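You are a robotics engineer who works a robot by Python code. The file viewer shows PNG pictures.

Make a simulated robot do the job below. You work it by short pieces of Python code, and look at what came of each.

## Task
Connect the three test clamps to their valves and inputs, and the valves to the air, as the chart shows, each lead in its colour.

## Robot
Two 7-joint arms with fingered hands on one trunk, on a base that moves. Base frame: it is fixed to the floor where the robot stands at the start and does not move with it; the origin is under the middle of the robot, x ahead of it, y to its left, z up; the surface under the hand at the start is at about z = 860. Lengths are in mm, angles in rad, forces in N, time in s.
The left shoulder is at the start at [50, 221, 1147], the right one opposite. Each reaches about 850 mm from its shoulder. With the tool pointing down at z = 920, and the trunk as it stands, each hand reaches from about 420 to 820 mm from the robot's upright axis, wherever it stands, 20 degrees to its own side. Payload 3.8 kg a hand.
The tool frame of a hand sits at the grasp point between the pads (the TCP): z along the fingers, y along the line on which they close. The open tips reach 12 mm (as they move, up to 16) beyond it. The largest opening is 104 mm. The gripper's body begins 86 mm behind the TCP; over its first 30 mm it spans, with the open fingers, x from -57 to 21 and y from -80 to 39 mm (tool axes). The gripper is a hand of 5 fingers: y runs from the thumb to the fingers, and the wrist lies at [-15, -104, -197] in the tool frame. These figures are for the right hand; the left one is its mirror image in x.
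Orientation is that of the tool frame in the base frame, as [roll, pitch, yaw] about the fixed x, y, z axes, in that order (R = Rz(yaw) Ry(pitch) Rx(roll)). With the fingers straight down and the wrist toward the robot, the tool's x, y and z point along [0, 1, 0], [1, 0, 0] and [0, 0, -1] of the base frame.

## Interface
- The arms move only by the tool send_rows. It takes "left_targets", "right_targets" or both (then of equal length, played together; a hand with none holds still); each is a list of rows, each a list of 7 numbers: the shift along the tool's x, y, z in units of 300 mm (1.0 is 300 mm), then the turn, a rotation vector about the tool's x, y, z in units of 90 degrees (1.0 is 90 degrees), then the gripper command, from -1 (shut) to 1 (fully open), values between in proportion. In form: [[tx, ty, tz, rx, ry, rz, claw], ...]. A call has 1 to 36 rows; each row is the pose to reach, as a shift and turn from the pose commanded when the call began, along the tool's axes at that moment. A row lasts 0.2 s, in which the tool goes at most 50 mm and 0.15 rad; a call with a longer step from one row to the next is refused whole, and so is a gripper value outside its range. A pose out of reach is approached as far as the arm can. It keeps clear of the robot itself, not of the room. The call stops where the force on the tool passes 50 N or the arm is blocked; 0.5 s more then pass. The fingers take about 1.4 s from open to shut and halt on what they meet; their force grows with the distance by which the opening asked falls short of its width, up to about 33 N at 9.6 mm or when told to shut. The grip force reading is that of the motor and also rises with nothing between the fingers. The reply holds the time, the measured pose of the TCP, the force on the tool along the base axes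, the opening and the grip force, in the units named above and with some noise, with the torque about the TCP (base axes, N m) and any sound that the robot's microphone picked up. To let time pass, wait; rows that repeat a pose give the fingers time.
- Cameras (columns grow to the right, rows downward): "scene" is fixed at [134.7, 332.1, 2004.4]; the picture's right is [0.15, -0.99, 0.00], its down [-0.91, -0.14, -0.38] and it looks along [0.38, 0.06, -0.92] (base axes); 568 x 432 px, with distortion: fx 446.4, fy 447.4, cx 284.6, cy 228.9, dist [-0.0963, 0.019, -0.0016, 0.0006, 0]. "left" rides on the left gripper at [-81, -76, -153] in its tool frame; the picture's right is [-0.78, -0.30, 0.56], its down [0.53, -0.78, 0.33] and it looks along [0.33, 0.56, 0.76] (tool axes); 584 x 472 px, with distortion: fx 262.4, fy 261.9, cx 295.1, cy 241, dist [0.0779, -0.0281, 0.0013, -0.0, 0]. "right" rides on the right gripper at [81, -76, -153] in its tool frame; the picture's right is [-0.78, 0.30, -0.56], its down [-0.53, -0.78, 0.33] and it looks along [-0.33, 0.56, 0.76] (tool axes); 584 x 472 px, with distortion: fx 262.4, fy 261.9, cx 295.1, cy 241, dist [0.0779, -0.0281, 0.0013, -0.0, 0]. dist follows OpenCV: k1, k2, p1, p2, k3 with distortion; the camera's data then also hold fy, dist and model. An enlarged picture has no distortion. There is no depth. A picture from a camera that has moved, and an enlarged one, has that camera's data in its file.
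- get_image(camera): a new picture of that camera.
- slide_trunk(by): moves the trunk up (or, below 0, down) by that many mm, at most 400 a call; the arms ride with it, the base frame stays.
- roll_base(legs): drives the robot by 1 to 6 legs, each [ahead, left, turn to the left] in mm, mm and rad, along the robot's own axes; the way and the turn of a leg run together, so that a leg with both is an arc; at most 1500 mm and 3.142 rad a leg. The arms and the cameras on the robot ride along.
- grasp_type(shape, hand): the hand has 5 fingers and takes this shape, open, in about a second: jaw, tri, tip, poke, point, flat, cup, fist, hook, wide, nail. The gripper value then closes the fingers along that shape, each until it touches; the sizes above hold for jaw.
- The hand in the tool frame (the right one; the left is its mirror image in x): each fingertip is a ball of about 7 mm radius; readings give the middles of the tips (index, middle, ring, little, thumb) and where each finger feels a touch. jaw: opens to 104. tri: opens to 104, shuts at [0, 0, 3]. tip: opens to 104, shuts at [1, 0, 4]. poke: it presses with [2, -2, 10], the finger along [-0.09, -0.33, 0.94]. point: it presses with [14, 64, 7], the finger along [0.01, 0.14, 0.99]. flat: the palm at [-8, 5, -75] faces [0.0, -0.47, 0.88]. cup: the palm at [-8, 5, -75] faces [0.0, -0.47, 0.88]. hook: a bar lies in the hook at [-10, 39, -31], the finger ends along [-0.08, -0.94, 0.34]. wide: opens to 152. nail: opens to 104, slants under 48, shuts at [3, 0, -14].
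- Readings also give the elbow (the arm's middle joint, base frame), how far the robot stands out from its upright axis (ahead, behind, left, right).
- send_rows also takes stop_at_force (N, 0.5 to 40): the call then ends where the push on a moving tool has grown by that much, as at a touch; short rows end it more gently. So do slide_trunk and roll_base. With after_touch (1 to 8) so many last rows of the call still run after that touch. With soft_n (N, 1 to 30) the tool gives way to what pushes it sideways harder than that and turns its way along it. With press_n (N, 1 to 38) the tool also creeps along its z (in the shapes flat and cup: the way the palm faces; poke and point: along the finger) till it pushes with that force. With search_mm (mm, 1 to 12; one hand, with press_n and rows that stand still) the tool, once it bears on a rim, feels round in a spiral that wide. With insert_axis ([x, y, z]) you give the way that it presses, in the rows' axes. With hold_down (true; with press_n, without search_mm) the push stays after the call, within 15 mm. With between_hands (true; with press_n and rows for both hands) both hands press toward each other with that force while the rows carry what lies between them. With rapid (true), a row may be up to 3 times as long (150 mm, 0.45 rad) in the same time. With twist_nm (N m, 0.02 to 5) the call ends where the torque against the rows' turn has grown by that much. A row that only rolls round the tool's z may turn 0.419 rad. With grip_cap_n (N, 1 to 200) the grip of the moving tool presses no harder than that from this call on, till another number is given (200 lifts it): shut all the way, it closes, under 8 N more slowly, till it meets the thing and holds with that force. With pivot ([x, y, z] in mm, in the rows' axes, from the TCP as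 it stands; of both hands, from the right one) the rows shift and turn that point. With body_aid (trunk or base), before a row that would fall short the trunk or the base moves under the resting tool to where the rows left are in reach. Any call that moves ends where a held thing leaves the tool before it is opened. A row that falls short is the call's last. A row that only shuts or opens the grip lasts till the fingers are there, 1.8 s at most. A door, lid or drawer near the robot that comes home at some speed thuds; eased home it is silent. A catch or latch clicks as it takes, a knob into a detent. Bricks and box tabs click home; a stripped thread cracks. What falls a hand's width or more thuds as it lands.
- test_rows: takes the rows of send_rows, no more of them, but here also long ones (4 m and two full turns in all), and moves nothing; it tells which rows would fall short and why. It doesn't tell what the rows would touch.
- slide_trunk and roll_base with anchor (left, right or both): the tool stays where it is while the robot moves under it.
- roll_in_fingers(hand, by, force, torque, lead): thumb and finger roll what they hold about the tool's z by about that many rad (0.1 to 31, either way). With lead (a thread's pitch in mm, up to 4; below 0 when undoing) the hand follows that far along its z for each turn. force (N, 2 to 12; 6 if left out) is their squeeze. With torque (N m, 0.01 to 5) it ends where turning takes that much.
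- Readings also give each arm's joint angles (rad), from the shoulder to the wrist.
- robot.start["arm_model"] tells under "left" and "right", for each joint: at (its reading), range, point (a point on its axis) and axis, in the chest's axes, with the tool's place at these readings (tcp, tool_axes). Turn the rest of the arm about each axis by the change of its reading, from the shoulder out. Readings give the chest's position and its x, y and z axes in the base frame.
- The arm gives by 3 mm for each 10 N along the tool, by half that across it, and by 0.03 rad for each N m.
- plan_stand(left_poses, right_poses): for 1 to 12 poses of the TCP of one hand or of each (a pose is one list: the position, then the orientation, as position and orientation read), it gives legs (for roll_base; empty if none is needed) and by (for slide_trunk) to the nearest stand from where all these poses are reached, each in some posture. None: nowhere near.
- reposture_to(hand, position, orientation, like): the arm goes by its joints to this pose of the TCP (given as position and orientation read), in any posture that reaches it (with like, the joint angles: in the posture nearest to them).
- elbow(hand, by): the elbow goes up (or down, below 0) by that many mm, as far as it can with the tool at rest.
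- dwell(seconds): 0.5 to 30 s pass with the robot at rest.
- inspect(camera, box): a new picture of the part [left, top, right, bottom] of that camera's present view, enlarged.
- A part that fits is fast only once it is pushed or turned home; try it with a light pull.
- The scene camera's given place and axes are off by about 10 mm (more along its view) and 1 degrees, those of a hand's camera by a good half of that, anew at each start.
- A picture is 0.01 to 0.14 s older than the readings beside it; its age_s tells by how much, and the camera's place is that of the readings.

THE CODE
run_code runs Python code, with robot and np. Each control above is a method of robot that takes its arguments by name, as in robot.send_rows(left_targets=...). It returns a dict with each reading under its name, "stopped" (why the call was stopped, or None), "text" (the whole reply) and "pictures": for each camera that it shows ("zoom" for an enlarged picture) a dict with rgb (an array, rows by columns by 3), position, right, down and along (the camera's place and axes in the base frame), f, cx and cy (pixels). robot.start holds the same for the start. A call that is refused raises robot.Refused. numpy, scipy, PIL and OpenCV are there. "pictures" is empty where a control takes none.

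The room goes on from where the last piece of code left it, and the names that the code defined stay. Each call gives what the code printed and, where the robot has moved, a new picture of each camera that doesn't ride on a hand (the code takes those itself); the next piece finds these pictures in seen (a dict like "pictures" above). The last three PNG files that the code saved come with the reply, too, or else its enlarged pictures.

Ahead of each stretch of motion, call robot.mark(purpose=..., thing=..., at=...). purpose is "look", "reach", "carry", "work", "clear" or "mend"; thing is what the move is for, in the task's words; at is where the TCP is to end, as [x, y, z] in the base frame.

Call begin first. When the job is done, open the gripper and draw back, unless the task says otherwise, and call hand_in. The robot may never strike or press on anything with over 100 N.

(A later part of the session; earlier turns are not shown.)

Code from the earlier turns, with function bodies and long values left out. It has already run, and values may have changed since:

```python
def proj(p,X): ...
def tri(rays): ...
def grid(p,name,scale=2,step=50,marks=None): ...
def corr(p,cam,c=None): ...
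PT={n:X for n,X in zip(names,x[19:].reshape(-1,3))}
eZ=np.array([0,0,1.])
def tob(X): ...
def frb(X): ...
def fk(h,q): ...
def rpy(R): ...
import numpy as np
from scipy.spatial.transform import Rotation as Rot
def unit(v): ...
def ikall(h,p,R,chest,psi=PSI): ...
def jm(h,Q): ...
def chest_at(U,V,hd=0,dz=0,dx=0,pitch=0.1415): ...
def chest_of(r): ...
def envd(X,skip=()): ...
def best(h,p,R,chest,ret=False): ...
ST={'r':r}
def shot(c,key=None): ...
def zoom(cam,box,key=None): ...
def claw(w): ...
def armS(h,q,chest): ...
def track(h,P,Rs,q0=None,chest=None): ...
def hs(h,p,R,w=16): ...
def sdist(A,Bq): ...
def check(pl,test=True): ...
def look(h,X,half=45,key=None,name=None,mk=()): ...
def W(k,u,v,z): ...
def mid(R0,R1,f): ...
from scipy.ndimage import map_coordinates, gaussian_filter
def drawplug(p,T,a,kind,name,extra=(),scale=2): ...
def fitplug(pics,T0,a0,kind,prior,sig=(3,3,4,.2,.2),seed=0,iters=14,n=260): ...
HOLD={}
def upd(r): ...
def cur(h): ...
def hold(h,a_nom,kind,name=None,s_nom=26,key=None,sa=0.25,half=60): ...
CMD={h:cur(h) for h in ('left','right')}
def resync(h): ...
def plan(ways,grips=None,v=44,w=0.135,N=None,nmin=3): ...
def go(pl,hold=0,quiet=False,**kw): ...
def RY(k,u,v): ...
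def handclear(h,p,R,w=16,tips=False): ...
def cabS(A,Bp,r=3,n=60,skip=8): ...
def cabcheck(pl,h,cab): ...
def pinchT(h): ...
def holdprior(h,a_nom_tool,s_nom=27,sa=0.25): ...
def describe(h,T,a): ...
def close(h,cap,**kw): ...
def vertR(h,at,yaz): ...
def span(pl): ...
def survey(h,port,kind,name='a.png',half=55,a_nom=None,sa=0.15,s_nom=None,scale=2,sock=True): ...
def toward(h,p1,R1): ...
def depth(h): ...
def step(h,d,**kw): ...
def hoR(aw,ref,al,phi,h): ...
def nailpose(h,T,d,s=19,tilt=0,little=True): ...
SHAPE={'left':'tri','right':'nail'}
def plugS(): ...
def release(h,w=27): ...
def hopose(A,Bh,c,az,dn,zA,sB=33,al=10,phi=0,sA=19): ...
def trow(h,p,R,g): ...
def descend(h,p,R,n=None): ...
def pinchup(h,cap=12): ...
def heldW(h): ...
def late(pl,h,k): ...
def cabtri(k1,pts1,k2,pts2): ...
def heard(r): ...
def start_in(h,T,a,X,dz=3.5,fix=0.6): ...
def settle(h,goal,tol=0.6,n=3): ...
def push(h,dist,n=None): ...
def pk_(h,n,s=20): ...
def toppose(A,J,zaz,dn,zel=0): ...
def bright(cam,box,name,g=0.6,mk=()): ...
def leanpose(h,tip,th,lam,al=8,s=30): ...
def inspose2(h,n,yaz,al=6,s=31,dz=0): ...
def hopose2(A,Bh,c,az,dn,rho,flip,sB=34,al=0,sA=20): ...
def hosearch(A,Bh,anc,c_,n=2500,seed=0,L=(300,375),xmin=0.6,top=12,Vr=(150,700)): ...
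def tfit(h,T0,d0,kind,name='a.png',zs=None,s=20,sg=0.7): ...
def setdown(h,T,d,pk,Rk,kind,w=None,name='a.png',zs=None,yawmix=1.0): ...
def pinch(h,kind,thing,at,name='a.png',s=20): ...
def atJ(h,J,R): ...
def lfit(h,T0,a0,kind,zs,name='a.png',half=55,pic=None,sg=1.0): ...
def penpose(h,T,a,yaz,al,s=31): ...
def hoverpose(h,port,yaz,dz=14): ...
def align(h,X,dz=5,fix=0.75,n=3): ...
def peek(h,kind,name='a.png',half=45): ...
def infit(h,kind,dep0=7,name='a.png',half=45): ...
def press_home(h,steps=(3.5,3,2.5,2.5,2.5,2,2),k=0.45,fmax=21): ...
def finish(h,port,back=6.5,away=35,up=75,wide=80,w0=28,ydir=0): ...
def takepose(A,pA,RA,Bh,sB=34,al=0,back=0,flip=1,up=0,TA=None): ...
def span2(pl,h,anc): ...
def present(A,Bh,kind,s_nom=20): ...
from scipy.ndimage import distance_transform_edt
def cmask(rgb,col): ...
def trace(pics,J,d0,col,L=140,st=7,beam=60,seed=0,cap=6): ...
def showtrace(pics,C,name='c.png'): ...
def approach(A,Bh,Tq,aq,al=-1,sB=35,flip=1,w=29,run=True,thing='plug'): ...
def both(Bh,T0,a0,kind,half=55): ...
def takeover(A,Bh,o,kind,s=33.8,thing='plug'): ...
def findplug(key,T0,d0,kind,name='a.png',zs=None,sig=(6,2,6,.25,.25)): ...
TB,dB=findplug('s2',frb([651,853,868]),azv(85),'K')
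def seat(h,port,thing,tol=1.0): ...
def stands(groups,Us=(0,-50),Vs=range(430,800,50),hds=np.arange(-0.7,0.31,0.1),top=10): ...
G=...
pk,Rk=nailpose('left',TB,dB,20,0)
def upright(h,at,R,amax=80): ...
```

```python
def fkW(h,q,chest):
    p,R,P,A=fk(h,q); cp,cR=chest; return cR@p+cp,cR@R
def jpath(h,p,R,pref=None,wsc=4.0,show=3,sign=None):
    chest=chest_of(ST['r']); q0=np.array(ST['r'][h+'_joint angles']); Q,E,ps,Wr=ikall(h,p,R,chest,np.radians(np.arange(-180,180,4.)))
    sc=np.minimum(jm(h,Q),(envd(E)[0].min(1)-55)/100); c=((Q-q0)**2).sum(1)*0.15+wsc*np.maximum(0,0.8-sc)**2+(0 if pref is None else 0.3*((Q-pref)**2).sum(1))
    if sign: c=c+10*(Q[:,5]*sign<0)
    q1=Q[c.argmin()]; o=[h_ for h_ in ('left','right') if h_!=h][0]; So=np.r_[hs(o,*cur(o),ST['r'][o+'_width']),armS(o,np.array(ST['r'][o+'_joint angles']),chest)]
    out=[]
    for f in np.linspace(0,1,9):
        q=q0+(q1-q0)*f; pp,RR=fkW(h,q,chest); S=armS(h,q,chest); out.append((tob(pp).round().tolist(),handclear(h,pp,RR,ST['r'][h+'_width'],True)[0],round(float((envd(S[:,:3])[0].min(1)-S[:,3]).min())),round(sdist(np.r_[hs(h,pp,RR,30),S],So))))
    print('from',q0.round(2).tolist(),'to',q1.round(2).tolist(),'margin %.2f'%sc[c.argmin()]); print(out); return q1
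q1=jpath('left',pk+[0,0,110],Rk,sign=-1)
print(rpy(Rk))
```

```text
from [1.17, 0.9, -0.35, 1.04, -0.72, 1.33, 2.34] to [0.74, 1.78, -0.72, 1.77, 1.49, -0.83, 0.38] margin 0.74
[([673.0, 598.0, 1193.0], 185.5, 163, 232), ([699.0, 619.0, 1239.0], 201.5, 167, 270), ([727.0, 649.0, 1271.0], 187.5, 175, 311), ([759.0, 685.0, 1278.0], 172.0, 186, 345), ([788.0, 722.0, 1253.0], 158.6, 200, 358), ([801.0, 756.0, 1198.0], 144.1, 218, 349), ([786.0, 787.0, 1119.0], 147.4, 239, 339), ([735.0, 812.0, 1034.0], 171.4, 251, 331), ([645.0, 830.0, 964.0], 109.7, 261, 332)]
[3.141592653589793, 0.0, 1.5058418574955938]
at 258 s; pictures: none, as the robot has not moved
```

```python
def repost(h,p,R,q1):
    r=upd(robot.reposture_to(hand=h,position=[float(x) for x in p],orientation=[float(x) for x in rpy(R)],like=[float(x) for x in q1])); resync(h); print(np.round(r[h+'_joint angles'],2).tolist(),tob(cur(h)[0]-p),r['stopped']); return r
robot.mark(purpose='reach',thing='blue lead, left plug',at=pk.tolist())
repost('left',pk+[0,0,110],Rk,q1); ch=chest_of(ST['r'])
pG,RG=penpose('right',frb([490,585,861]),-eZ,30,-14); print(best('right',pG,RG,ch))
pWait=frb([575,440,1120]); RWait=RG
pl=plan({'left':[(pk+[0,0,32],Rk)],'right':[(pWait,RWait)]},{'right':claw(38)},v=30); check(pl)
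```

```text
[0.7, 1.79, -0.67, 1.77, 1.51, -0.82, 0.37] [-0.5  1.2 -0.9] None
0.4334591307363303
left N 6 clear 5 (45.1, 'table', [-2.0, -43.0, -30.0]) track (0.04, 0.74, 102) [0.56, 1.74, -0.73, 1.75, 1.39, -0.64, 0.46]
right N 6 clear 0 (99.0, 'table', [8.5, 42.0, 3.0]) track (0.08, 0.41, 69) [1.76, 0.01, -1.06, 0.95, 1.52, -1.36, 0.08]
arm-arm 5 285
every row is in reach
left fingertips at the last pose, as now bent (base frame): [[560.0, 898.0, 900.0], [538.0, 910.0, 933.0], [536.0, 927.0, 942.0], [535.0, 938.0, 948.0], [521.0, 900.0, 901.0]]
right fingertips at the last pose, as now bent (base frame): [[549.0, 544.0, 1120.0], [559.0, 531.0, 1116.0], [534.0, 473.0, 1169.0], [541.0, 463.0, 1173.0], [478.0, 480.0, 1119.0]]
at 262 s; pictures: scene
```

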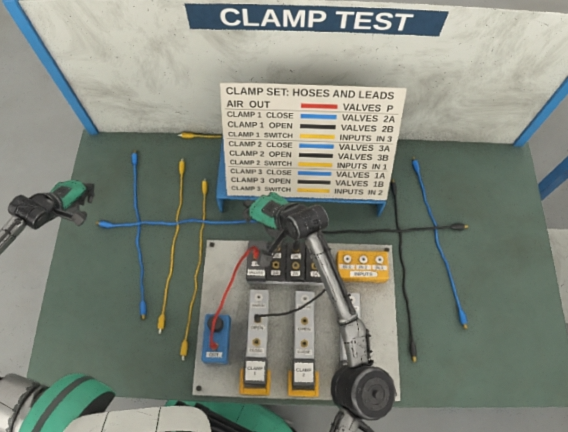

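```python
go(pl); T,d,pk,Rk=tfit('left',TB,dB,'K')
pics=[shot('scene'),shot('right')]; CR=trace(pics,PT['P']+[0,0,37],eZ,'R',L=410,st=10); showtrace(pics,CR,'b.png'); print([tob(c).round().tolist() for c in CR[::4]])
```

```text
["left joints allow a turn about the tool's z of: [1.92, -2.967]", "right joints allow a turn about the tool's z of: [1.396, -0.524]"]
err [ 0.7  0.5 -1.4] 0.004 t 264.0 None [] left [646.  829.8 885.9] F [-0.3, 0.1, 0.0] w 23.9 g 0.1 tips [-2.4, 18.3, -12.9] [-2.4, -19.5, -14.9] touch []
err [ 2.1  0.  -2.4] 0.009 t 264.0 None [] right [ 571.9  440.5 1123.1] F [0.9, -0.2, 0.1] w 37.2 g 0.1 tips [8.8, 25.4, 3.7] [0.9, -27.6, 3.1] touch []
plug [648.9 848.7 867.5] az 79 score 39 moved [-0.   1.1  0.2]
left tip(tool) [19.5  0.4 19.5] alpha -88.3 ay 0.1 s 22.9 off [-1.   0.9 32.7] tip(bench) [648.9 848.7 867.5] tilt 88.4
[[546.0, 385.0, 963.0], [536.0, 389.0, 1001.0], [526.0, 397.0, 1039.0], [520.0, 402.0, 1078.0], [516.0, 406.0, 1118.0], [510.0, 412.0, 1157.0], [503.0, 420.0, 1196.0], [496.0, 426.0, 1235.0], [489.0, 431.0, 1274.0], [483.0, 435.0, 1313.0], [479.0, 439.0, 1353.0]]
at 264 s; pictures: scene, a.png, b.png
```

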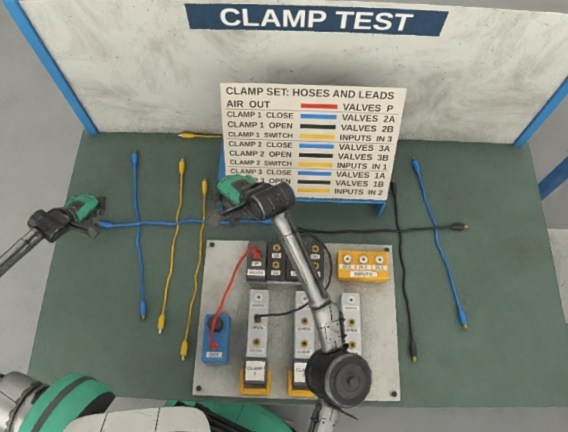

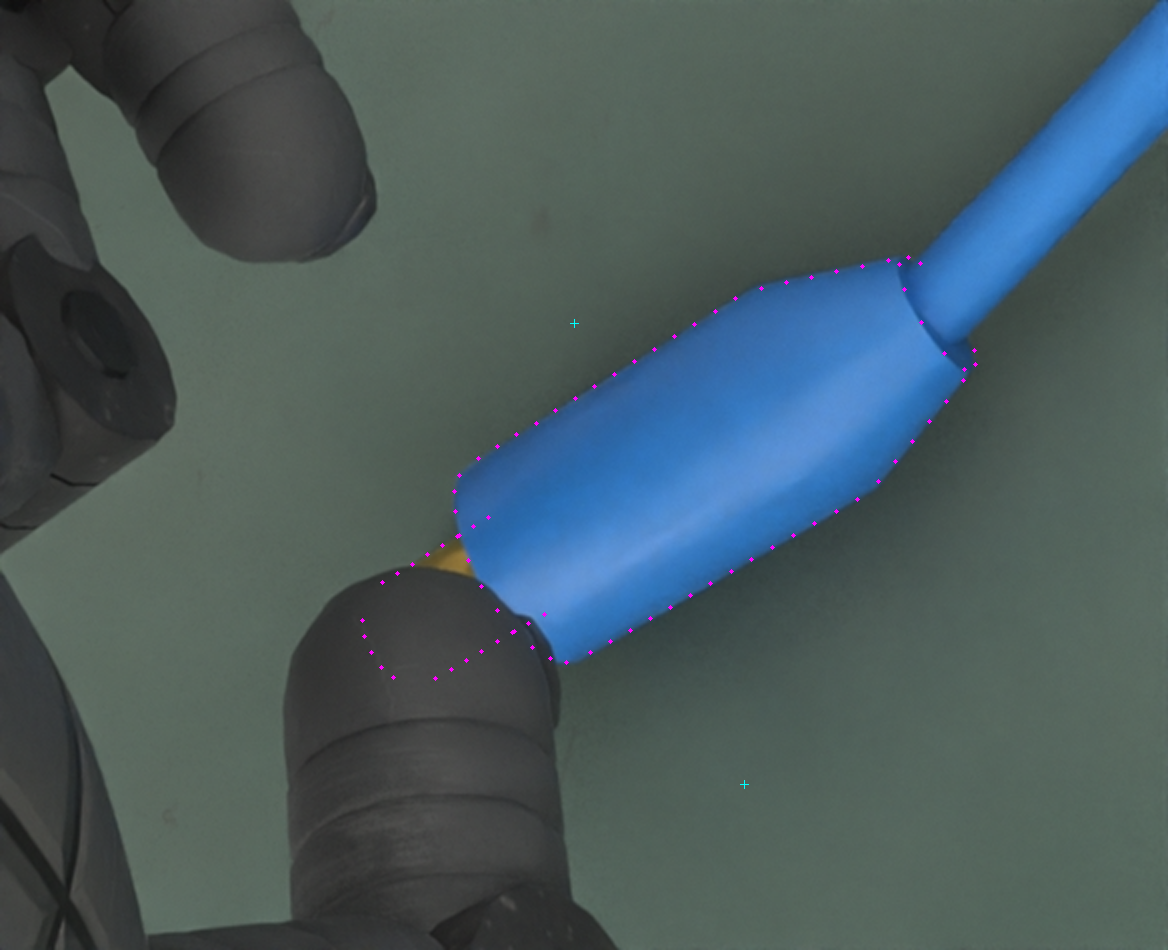

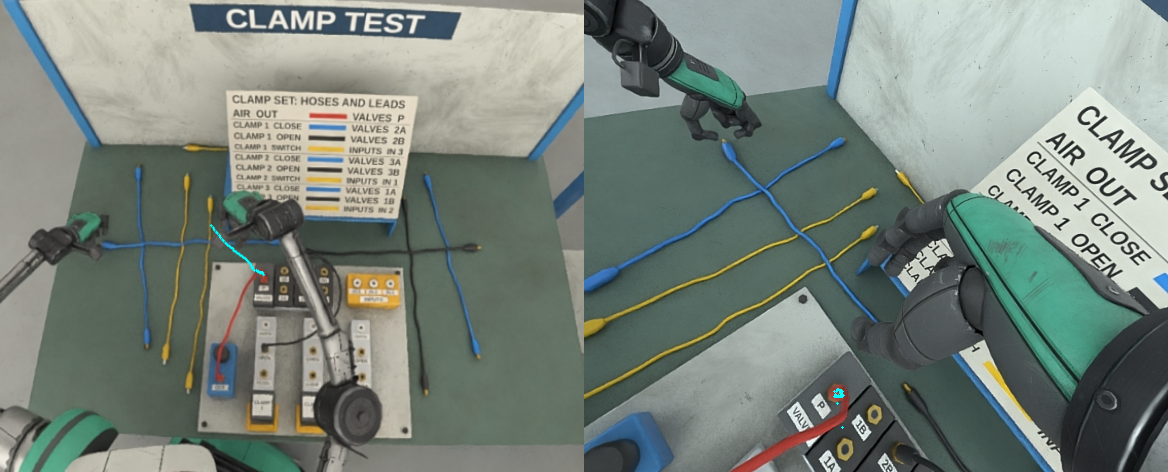

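```python
T,a=setdown('left',T+d*0.8,d,pk+d*0.8,Rk,'K')
def depthok(h,T,a):
    p,R=cur(h); m=np.mean(pinchT(h),0); Tt=R.T@(T-p); at=R.T@a; s=(Tt-m)@at; off=Tt-at*s-m; return 17.5<s<23 and off[2]<2.8 and abs(off[1])<4.5
if depthok('left',T,a): pinch('left','K','blue lead',frb([490,585,1350]),'b.png')
def archfit(pics,P0,P4,col,L=414,init=None,seed=0,iters=22,n=300):
    rng=np.random.default_rng(seed); Q=[corr(p,p['cam']) for p in pics]; D=[distance_transform_edt(~cmask(p['rgb'],col)) for p in pics]
    t=np.linspace(0,1,40)[:,None]; Bm=np.hstack([(1-t)**4,4*t*(1-t)**3,6*t**2*(1-t)**2,4*t**3*(1-t),t**4])
    def cv(x): return Bm@np.vstack([P0,x.reshape(3,3),P4])
    def cost(x,cap):
        C=cv(x); dl=np.linalg.norm(np.diff(C,axis=0),axis=1); c=((dl.sum()-L)/6)**2+(np.maximum(0,915-C[:,2])**2).sum()*0.02+0.002*(np.diff(C,2,axis=0)**2).sum()*40+(dl.std()/dl.mean()/0.15)**2
        for q,Dm in zip(Q,D):
            uv=proj(q,C); zc=(C-q['position'])@q['along']; ok=(uv[:,0]>0)&(uv[:,0]<Dm.shape[1]-1)&(uv[:,1]>0)&(uv[:,1]<Dm.shape[0]-1)&(zc>0.45*np.linalg.norm(C-q['position'],axis=1))
            v=np.full(len(C),cap*0.6); v[ok]=np.minimum(cap,map_coordinates(Dm,uv[ok].T[::-1],order=1)*zc[ok]/q['f']); c+=v.sum()/cap*3
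        return c
    mu=(np.array([P0+[0,0,90],(P0+P4)/2+[0,0,200],P4+[0,0,90]]) if init is None else init).ravel(); Cv=np.eye(9)*50**2
    for i in range(iters):
        cap=max(5,40*0.85**i); X_=rng.multivariate_normal(mu,Cv,n); S=np.array([cost(x,cap) for x in X_]); E=X_[np.argsort(S)[:n//8]]; Cv=0.4*Cv+0.75*np.cov(E.T); mu=E.mean(0)
    return cv(mu),cost(mu,5)
ARCH={}
C,c=archfit(pics,PT['AIR']+[0,0,37],PT['P']+[0,0,37],'R'); ARCH['R']=C; print(c,[tob(x).round().tolist() for x in C[::4]]); showtrace(pics,C,'c.png')
```

```text
["left joints allow a turn about the tool's z of: [1.92, -2.967]"]
err [ 0.7  0.5 -0.6] 0.003 t 265.1 None [] left [646.8 832.1 859.2] F [-0.1, -0.4, -1.1] w 23.9 g 0.1 tips [-2.4, 18.3, -12.9] [-2.4, -19.5, -14.9] touch []
t 266.2 None [] left [646.8 832.6 854.1] F [-0.2, -0.2, 1.4] w 24.1 g 0.1 tips [-2.1, 18.7, -14.1] [-2.4, -19.5, -14.9] touch [[-5.9, 15.2, -6.1]]
score 54 left tip(tool) [ 15.9   0.2 -13.3] alpha -88.8 ay -0.2 s 18.2 off [-0.   0.6  0.8] tip(bench) [649.8 848.4 866.8] tilt 88.8
t 268.0 None [] left [647.8 831.5 852.1] F [-0.4, 0.4, 4.3] w 11.2 g 12.4 tips [-3.5, 10.7, -14.5] [-3.0, -13.7, -14.9] touch [[-4.1, 9.3, -12.7], [-2.4, -9.6, -16.1]]
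["left joints allow a turn about the tool's z of: [1.92, -2.967]"]
err [0.2 0.4 0.7] 0.007 t 269.4 None [] left [647.2 832.2 874.1] F [0.6, -0.3, -0.2] w 10.7 g 12.4 tips [-3.2, 12.1, -13.7] [-3.0, -13.7, -14.9] touch [[-2.7, 7.2, -13.5], [-3.4, -8.3, -15.5]]
   moved [-0.2 -0.4 23.3]
score 44 left tip(tool) [ 15.7   0.8 -14.6] alpha -90.1 ay 1.1 s 18.8 off [-0.   1.2 -0.3] tip(bench) [649.6 847.7 890.1] tilt 89.8
39.97825643640514 [[315.0, 476.0, 961.0], [327.0, 469.0, 1018.0], [360.0, 455.0, 1060.0], [402.0, 437.0, 1086.0], [444.0, 420.0, 1097.0], [479.0, 405.0, 1094.0], [506.0, 393.0, 1078.0], [522.0, 386.0, 1053.0], [530.0, 383.0, 1021.0], [537.0, 384.0, 987.0]]
at 270 s; pictures: scene, a.png, b.png, c.png
```

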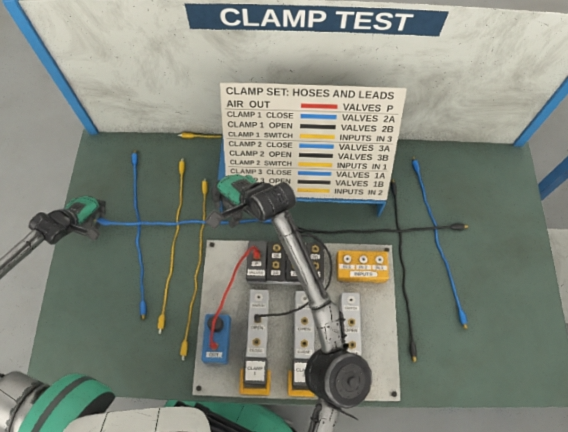

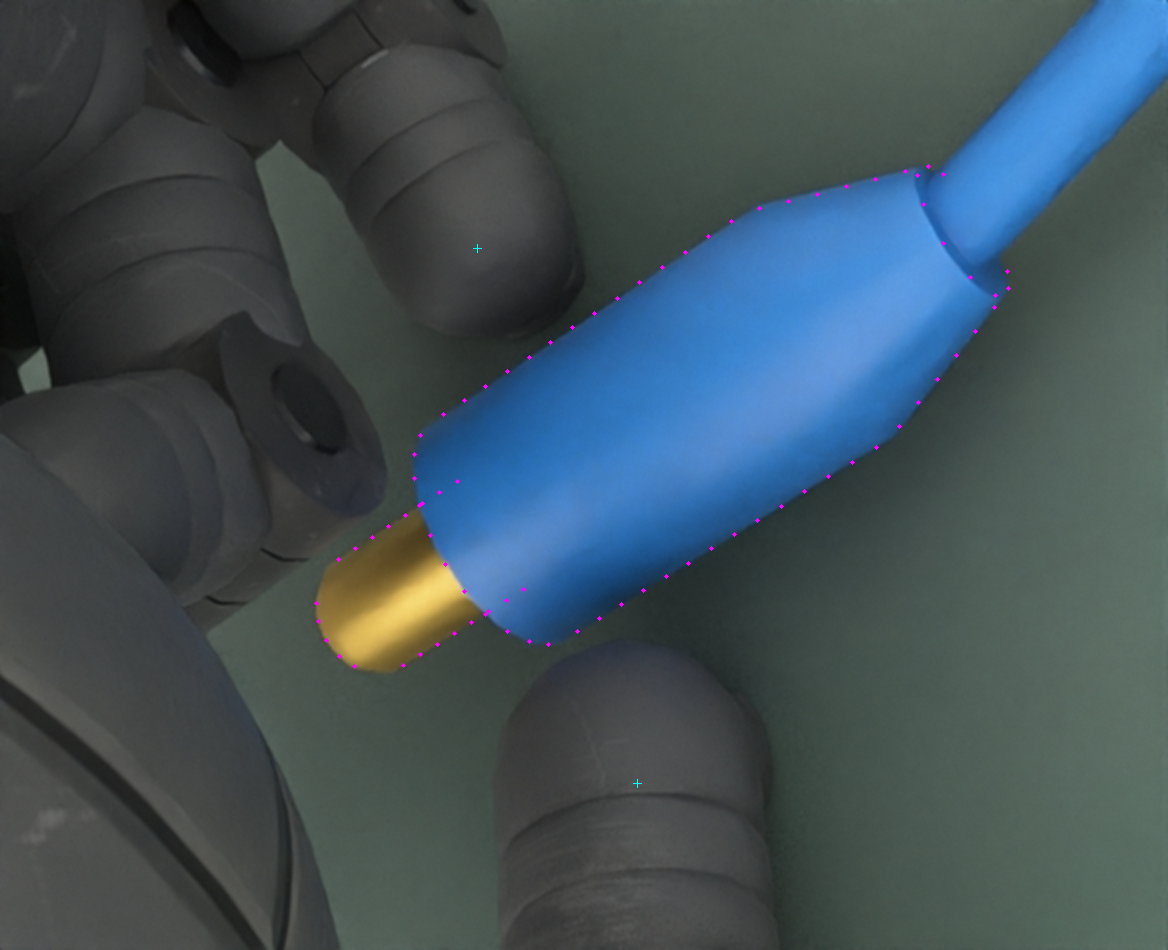

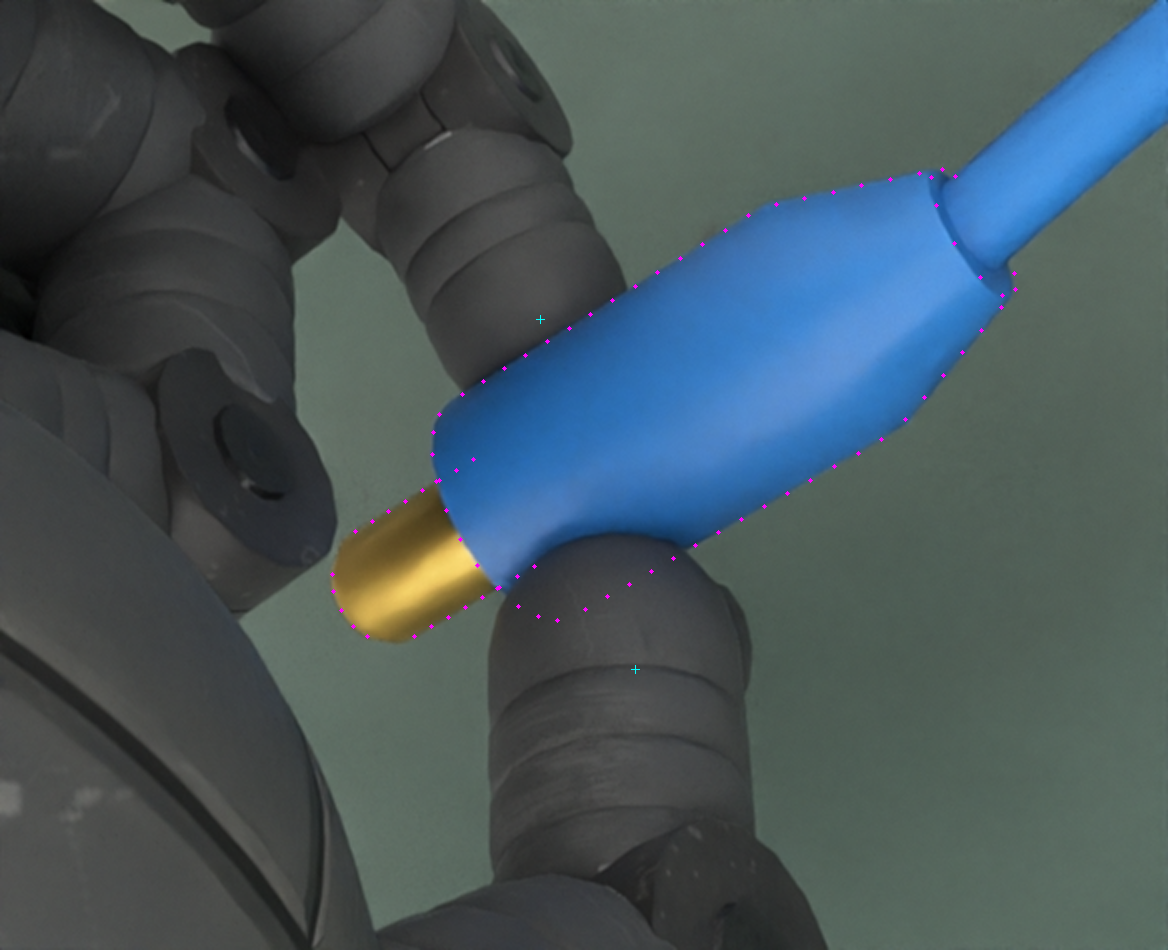

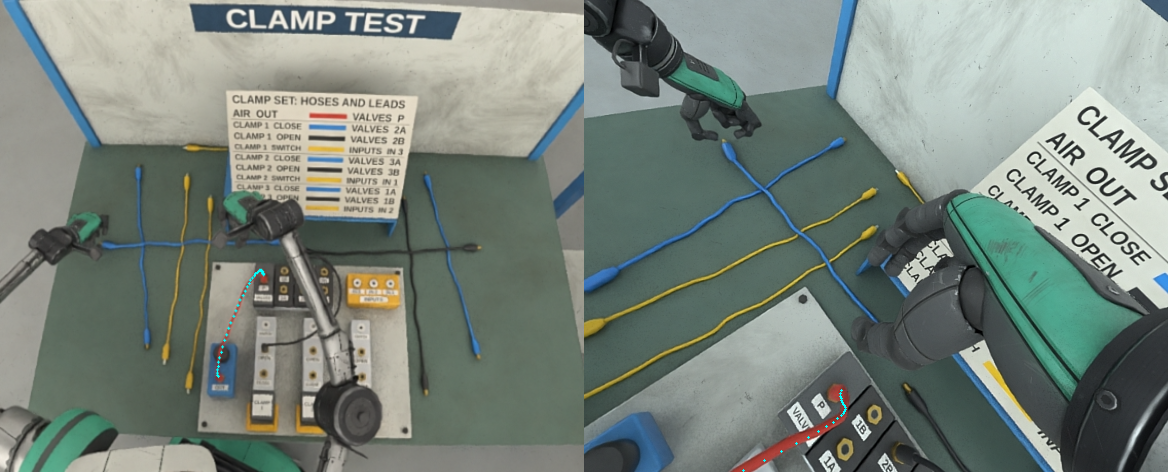

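```python
R0=CMD['left'][1]; out=[]
for zaz in (-90,-70,-50,-30):
    for zel in (-30,-10):
        for dn in (-45,-65,-85):
            _,RT_=toppose('left',[500,585,1320],zaz,dn,zel); at=RT_@HOLD['left'][1]; th0=np.arccos(at[2]); off=tob(-unit(at*[1,1,0]))*250*np.sin(th0/2); dz=-250*(1-np.cos(th0/2))
            Jf=np.array([490,585,1324+dz])-off; Jm=np.array([645,590,1338+dz])-off
            way=[atJ('left',J,mid(R0,RT_,f)) for J,f in (([645,790,1010],0.25),([645,730,1170],0.6),(Jm,0.95),(Jf,1))]
            pl=plan({'left':way},v=44,w=0.13); Q,info=track('left',*pl['left'][:2])
            if Q is not None: out.append((info[0],info[1],zaz,zel,dn,round(np.degrees(th0)),Jf.round().tolist(),len(Q),Q[-1].round(1).tolist()))
out.sort()
for o_ in out[:12]: print(o_)
```

```text
(1.06, 0.7, -30, -30, -65, 38, [569.0, 601.0, 1311.0], 20, [1.7, 1.4, -0.8, 1.8, 2.0, -1.0, -1.1])
(1.08, 0.44, -30, -10, -65, 26, [533.0, 620.0, 1318.0], 20, [1.9, 1.7, -1.1, 2.0, 2.4, -0.5, -1.6])
(1.09, 0.48, -30, -10, -85, 11, [513.0, 582.0, 1323.0], 22, [2.1, 1.5, -1.1, 2.0, 2.1, -0.8, -1.5])
(1.19, 0.7, -30, -30, -85, 30, [550.0, 560.0, 1315.0], 22, [2.0, 1.2, -1.0, 1.7, 2.0, -1.2, -1.3])
(1.21, 0.66, -30, -30, -45, 51, [581.0, 643.0, 1299.0], 18, [0.9, 1.0, 0.2, 1.9, 1.6, -1.2, -0.8])
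(1.41, 0.26, -30, -10, -45, 45, [551.0, 658.0, 1305.0], 19, [0.8, 2.3, -0.6, 2.1, 1.1, 0.6, 0.2])
(1.85, 0.23, -50, -10, -65, 26, [543.0, 603.0, 1318.0], 22, [1.0, 1.3, -0.1, 1.8, 2.5, -0.9, -1.8])
(2.11, 0.18, -50, -10, -85, 11, [510.0, 574.0, 1323.0], 24, [1.3, 1.1, -0.2, 1.8, 2.2, -1.2, -1.7])
(2.4, 0.06, -70, -10, -85, 11, [505.0, 568.0, 1323.0], 26, [1.4, 1.0, -0.4, 1.6, 2.5, -1.4, -2.0])
(2.69, 0.15, -50, -10, -45, 45, [572.0, 632.0, 1305.0], 20, [0.4, 2.2, -0.3, 1.7, 1.0, 1.0, 0.5])
at 270 s; pictures: none, as the robot has not moved
```

```python
_,RT_=toppose('left',[500,585,1320],-30,-65,-30)
way=[atJ('left',J,mid(R0,RT_,f)) for J,f in (([650,790,1010],0.25),([670,730,1170],0.6),([700,625,1310],0.95),([640,603,1322],1),([569,601,1309],1))]
pl=plan({'left':way},v=36,w=0.12); check(pl)
r=go(pl,hold=2)
grid(shot('right'),'a.png')
```

```text
left N 21 clear 0 (43.1, 'table', [-2.0, -39.0, -30.0]) track (0.83, 0.73, 57) [1.87, 1.38, -0.98, 1.76, 2.08, -0.93, -1.15]
arm-arm 20 143
every row is in reach
left fingertips at the last pose, as now bent (base frame): [[512.0, 663.0, 1337.0], [486.0, 694.0, 1362.0], [490.0, 702.0, 1378.0], [493.0, 707.0, 1390.0], [514.0, 687.0, 1328.0]]
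["left joints allow a turn about the tool's z of: [2.443, -0.698]"]
err [-5.3 -2.4 -0.1] 0.011 t 274.3 None [] left [ 605.9  599.3 1327.9] F [0.2, 0.5, 0.1] w 10.6 g 12.1 tips [-4.7, 11.5, -14.1] [-3.0, -13.7, -14.9] touch [[-3.8, 7.3, -13.4], [-3.4, -9.2, -15.3]]
at 275 s; pictures: scene, a.png
```

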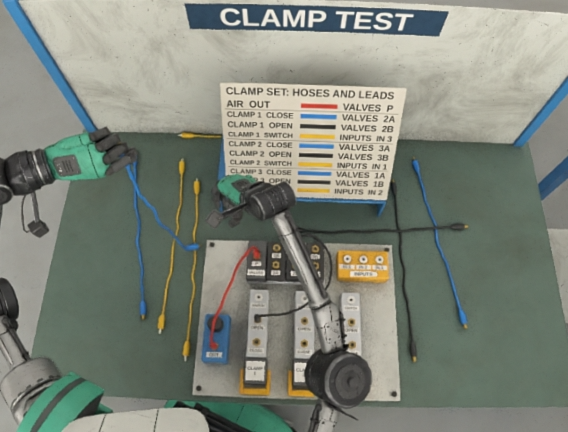

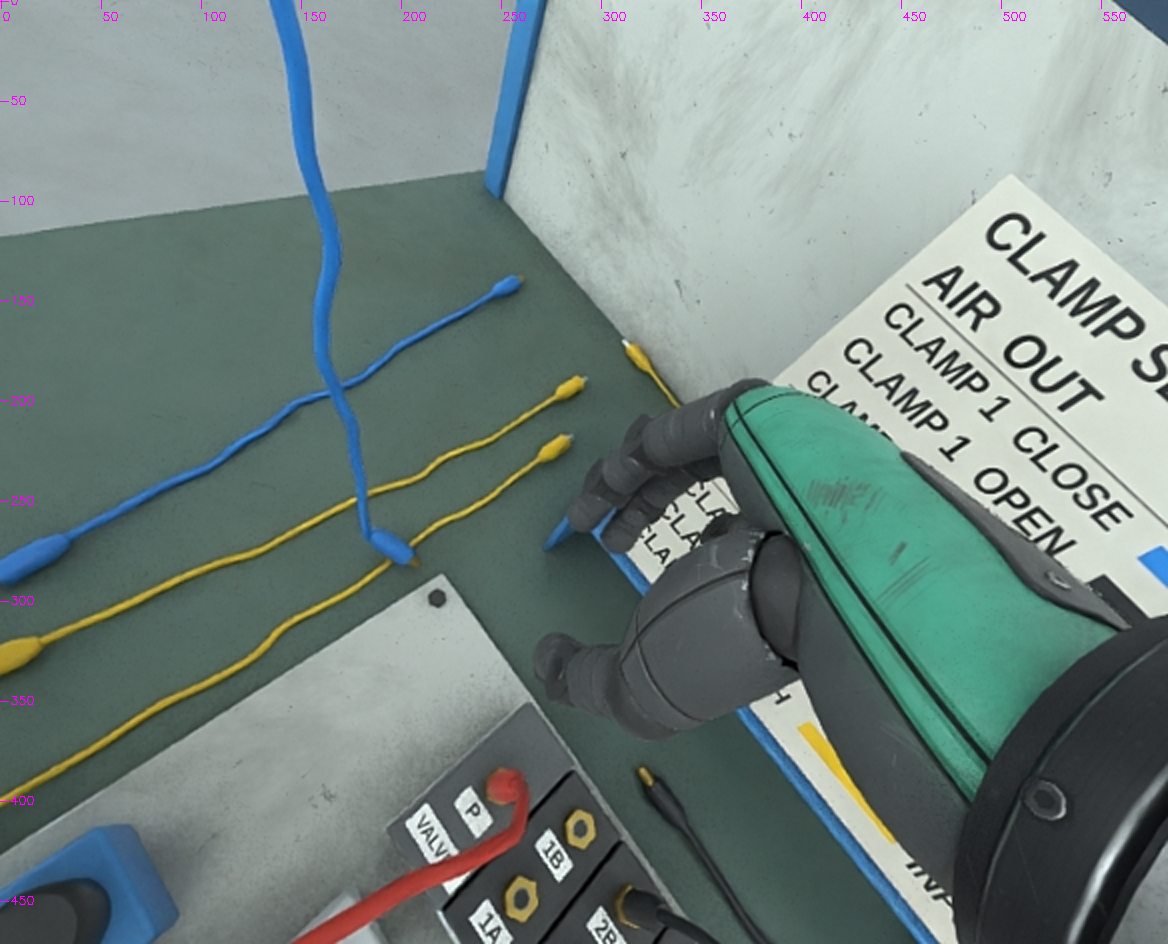

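```python
z=zoom('right',[165,250,225,298],'r1'); s_=zoom('scene',[170,225,230,270],'s1')
J0,e=tri([RY('s1',*((np.array([186.5,245.5])-[170,225])/60*1136)),RY('r1',*((np.array([186,268.5])-[165,250])/60*1168))]); T0=W('r1',*((np.array([208,282])-[165,250])/60*1168),863)
T,a,sc,sd=fitplug([z,s_],T0,unit(T0-J0),'K',lambda T_,a_:[(T_[2]-863)/2],sig=(4,4,3,.2,.2)); print(tob(T),tob(a*100),sc,'lean',np.degrees(np.arccos(-a[2])),'J',tob(T-a*50)); drawplug(z,T,a,'K','a.png')
hold('left',HOLD['left'][1],'K',None,s_nom=19); Tl,al_=heldW('left'); Jt=Tl-al_*50; print(tob(Jt),np.linalg.norm(Jt-(T-a*50)))
```

```text
[589.  542.2 865.3] [  8.9 -90.9 -40.7] 33.920330460363814 lean 65.96372724126995 J [584.6 587.7 885.7]
score 46 left tip(tool) [ 15.3   0.6 -15.9] alpha -93.2 ay 2.0 s 19.2 off [-0.1  1.  -0.3] tip(bench) [ 602.9  610.3 1348.9] tilt 145.4
[ 575.4  603.3 1307.8] 422.47713954218597
at 277 s; pictures: a.png
```

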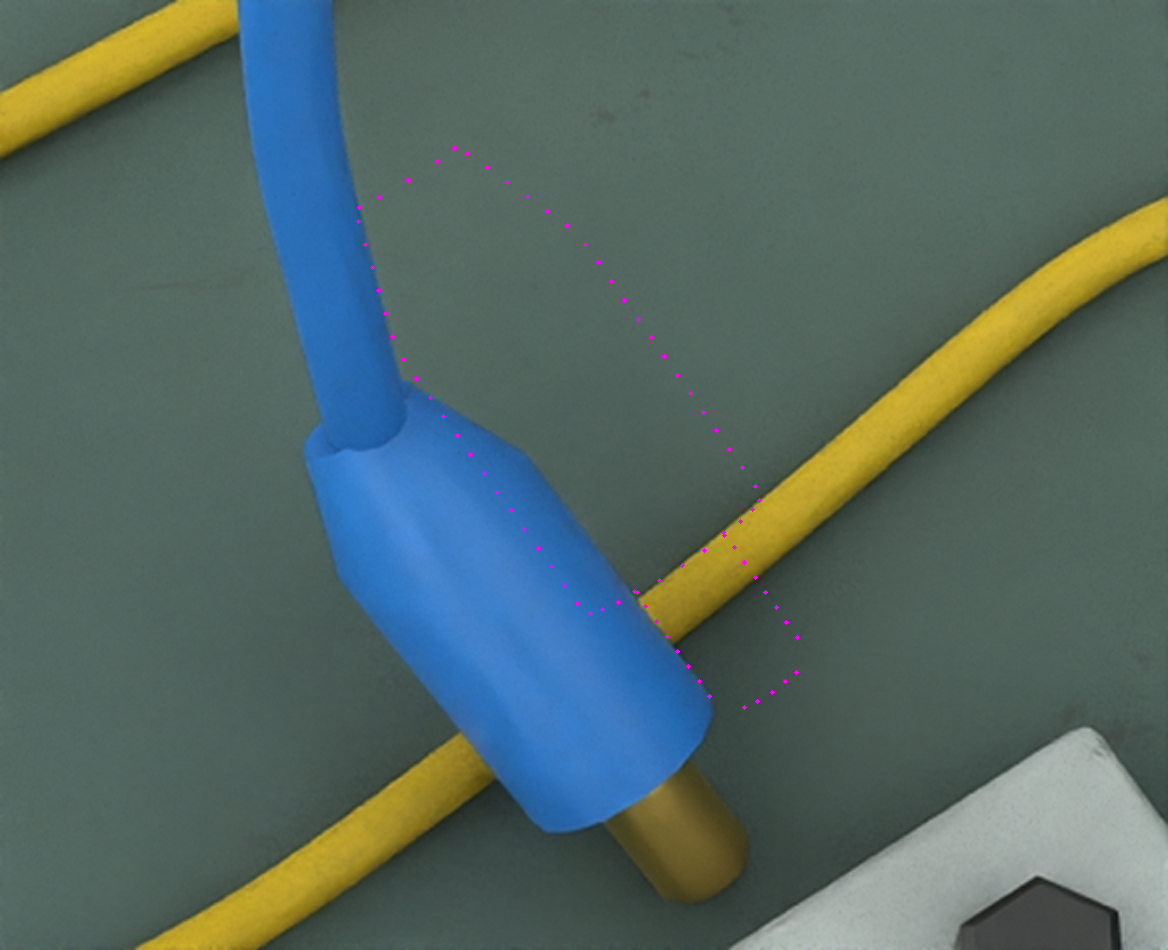

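```python
z=zoom('right',[165,250,225,298],'r1'); s_=zoom('scene',[170,225,230,270],'s1')
def lean0(key,tip,junc,zs):
    T0=W(key,*tip,zs); o,dv=RY(key,*junc); b=dv@(o-T0); disc=b*b-((o-T0)@(o-T0)-2500); t=-b-np.sqrt(max(disc,0)); return T0,unit(T0-(o+dv*t))
T0,a0=lean0('r1',(700,860),(360,425),864.5); print(tob(T0),tob(a0*100))
T,a=lfit('right',T0,a0,'K',864.5,pic=z); print('J',tob(T-a*50),np.linalg.norm(Jt-(T-a*50))); drawplug(s_,T,a,'K','b.png');
```

```text
[577.2 533.2 864.5] [ 18.6 -66.6 -72.3]
plug [577.4 532.  863.9] axis [ 17.4 -73.5 -65.5] lean 49 toward -77 score 49
right tip(tool) [ 13.   47.7 270.3] alpha -61.8 ay -13.0 s 101.4 off [ 99.4  71.3 220.1] tip(bench) [577.4 532.  863.9] tilt 49.1
J [568.8 568.7 896.7] 412.60716812122115
at 277 s; pictures: a.png, b.png
```

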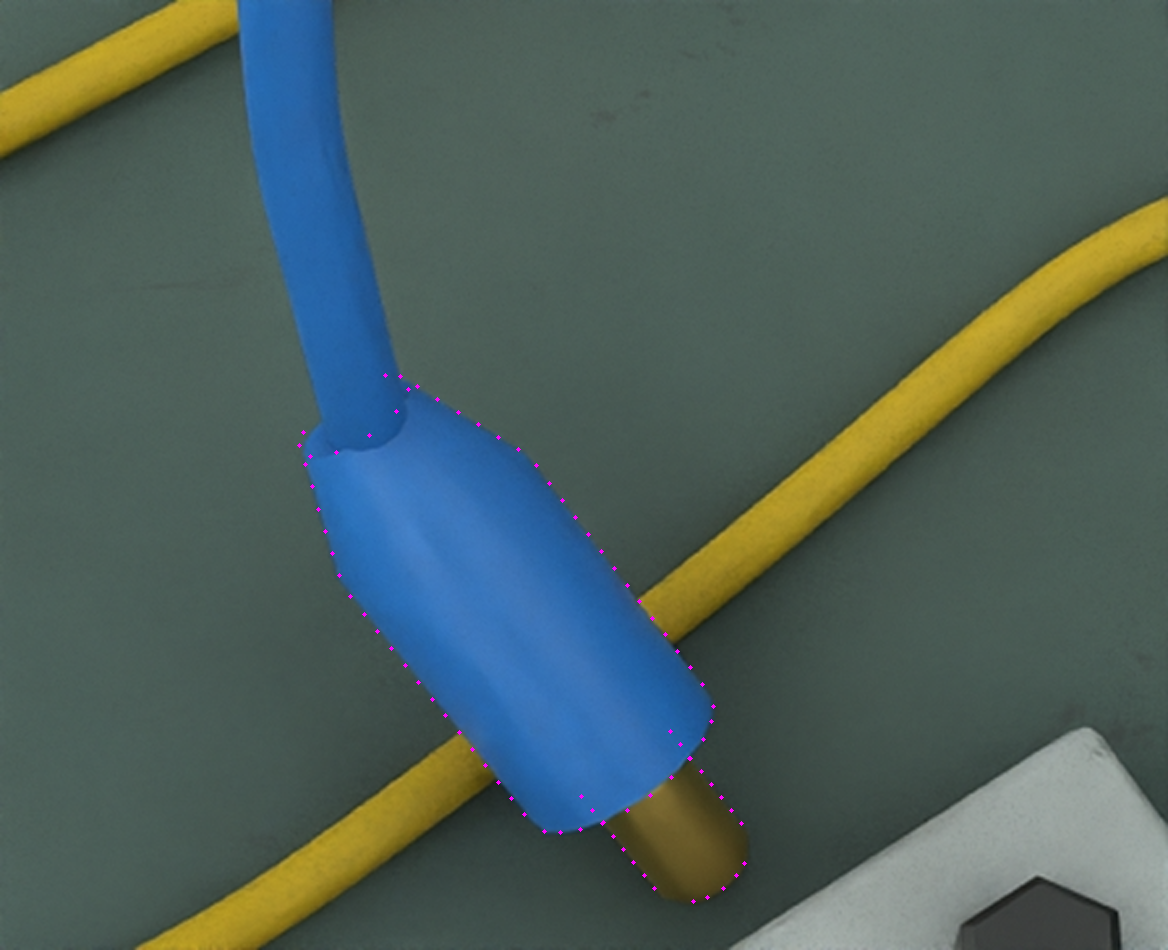

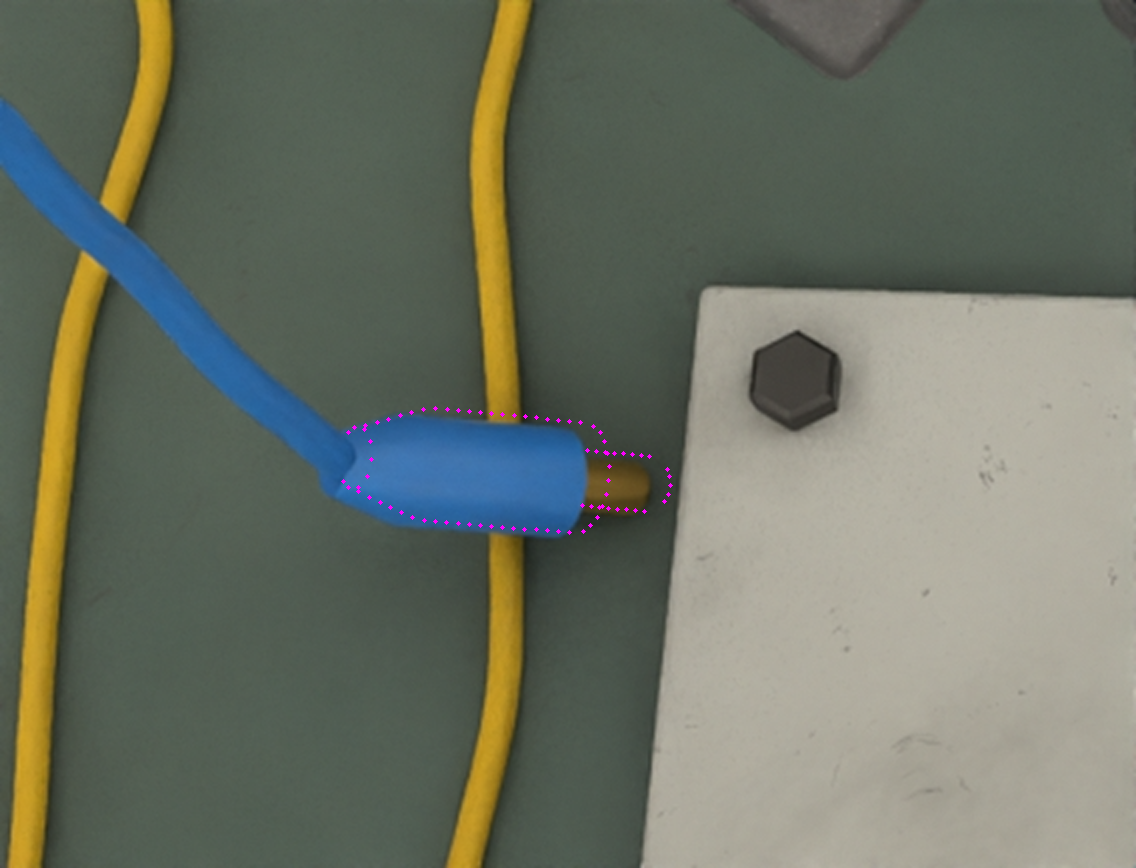

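```python
def archS(keys=None): 
    A=[np.c_[C,np.full(len(C),3)] for k,C in ARCH.items() if keys is None or k in keys]; return np.concatenate(A)
def armclear(h,p,R,w=30,chest=None):
    chest=chest or chest_of(ST['r']); b=best(h,p,R,chest,True)
    if b[1] is None: return -1,None,None
    return round(float(b[0]),2),round(sdist(hs(h,p,R,w),archS())),round(sdist(armS(h,b[1],chest),archS()))
for U in (450,490,520):
    print(U,[(th,lam,armclear('right',*leanpose('right',[U,622,863],th,lam,al=5))) for th in (60,75,90,110) for lam in (28,36)])
```

```text
450 [(60, 28, (0.28, 70, 26)), (60, 36, (0.38, 47, 21)), (75, 28, (0.39, 35, 7)), (75, 36, (0.48, 6, 3)), (90, 28, (0.46, 5, -8)), (90, 36, (0.46, -27, 0)), (110, 28, (0.49, -15, -17)), (110, 36, (0.47, -22, 6))]
490 [(60, 28, (0.24, 68, 6)), (60, 36, (0.34, 40, 0)), (75, 28, (0.34, 35, -7)), (75, 36, (0.43, 5, -25)), (90, 28, (0.4, 12, -31)), (90, 36, (0.46, -12, -17)), (110, 28, (0.41, 4, -29)), (110, 36, (0.46, -1, -2))]
520 [(60, 28, (0.2, 73, -6)), (60, 36, (0.3, 44, -5)), (75, 28, (0.3, 43, -8)), (75, 36, (0.39, 15, -38)), (90, 28, (0.35, 23, -29)), (90, 36, (0.43, 5, -21)), (110, 28, (0.34, 17, -24)), (110, 36, (0.38, 11, -4))]
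at 277 s; pictures: none, as the robot has not moved
```

```python
RT_=CMD['left'][1]; _,RT2=toppose('left',[450,600,1320],-50,-65,-30)
way=[atJ('left',J,mid(RT_,RT2,f)) for J,f in (([562,598,1333],0.1),([510,645,1339],0.5),([468,678,1332],0.9),([460,652,1323],1),([447,603,1320],1))]
pl=plan({'left':way},v=15,w=0.1); check(pl)
robot.mark(purpose='carry',thing='blue lead: stand its hanging plug on the bench',at=way[-1][0].tolist())
r=go(pl,hold=3)
z=look('right',frb([455,625,885]),40,'r1','a.png'); Tl,al_=heldW('left'); print(tob(Tl-al_*50))
```

```text
left N 18 clear 0 (99.0, 'table', [-2.0, 15.0, -14.0]) track (0.1, 0.42, 15) [1.2, 0.94, 0.12, 1.91, 1.97, -1.47, -1.0]
arm-arm 17 135
every row is in reach
left fingertips at the last pose, as now bent (base frame): [[382.0, 643.0, 1348.0], [368.0, 681.0, 1375.0], [375.0, 686.0, 1392.0], [379.0, 690.0, 1403.0], [393.0, 665.0, 1341.0]]
["left joints allow a turn about the tool's z of: [2.269, -4.189]"]
err [2.5 0.  1.5] 0.009 t 281.6 None [] left [ 473.3  589.3 1339.9] F [0.0, 0.1, -0.4] w 10.5 g 12.2 tips [-4.6, 10.3, -14.7] [-4.1, -15.2, -14.1] touch [[-4.5, 5.7, -14.4], [-3.7, -10.7, -15.2]]
[ 444.6  603.3 1318.5]
at 282 s; pictures: scene, a.png
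```

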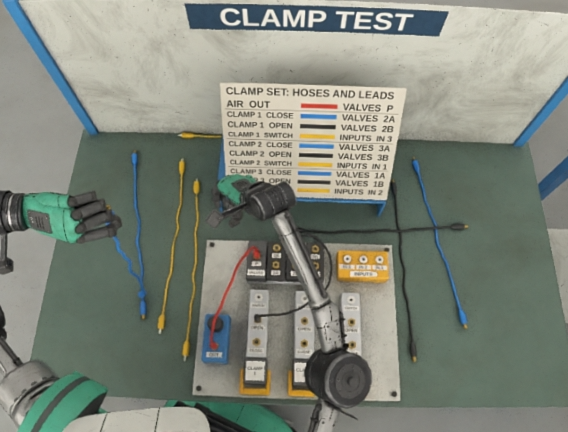

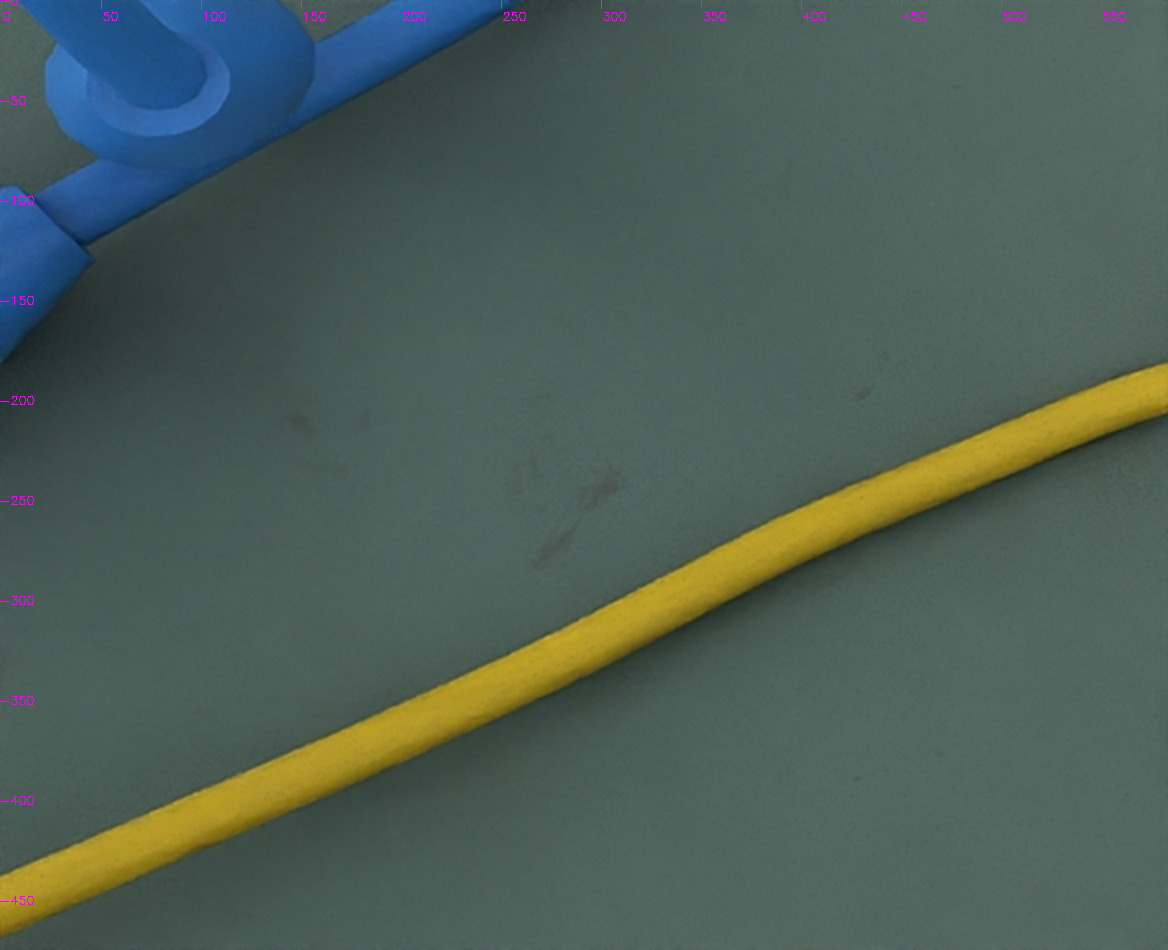

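```python
z=look('right',frb([440,670,890]),40,'r1','a.png'); s_=look('scene',frb([440,670,890]),30,'s1','b.png')
```

```text
at 282 s; pictures: a.png, b.png
```

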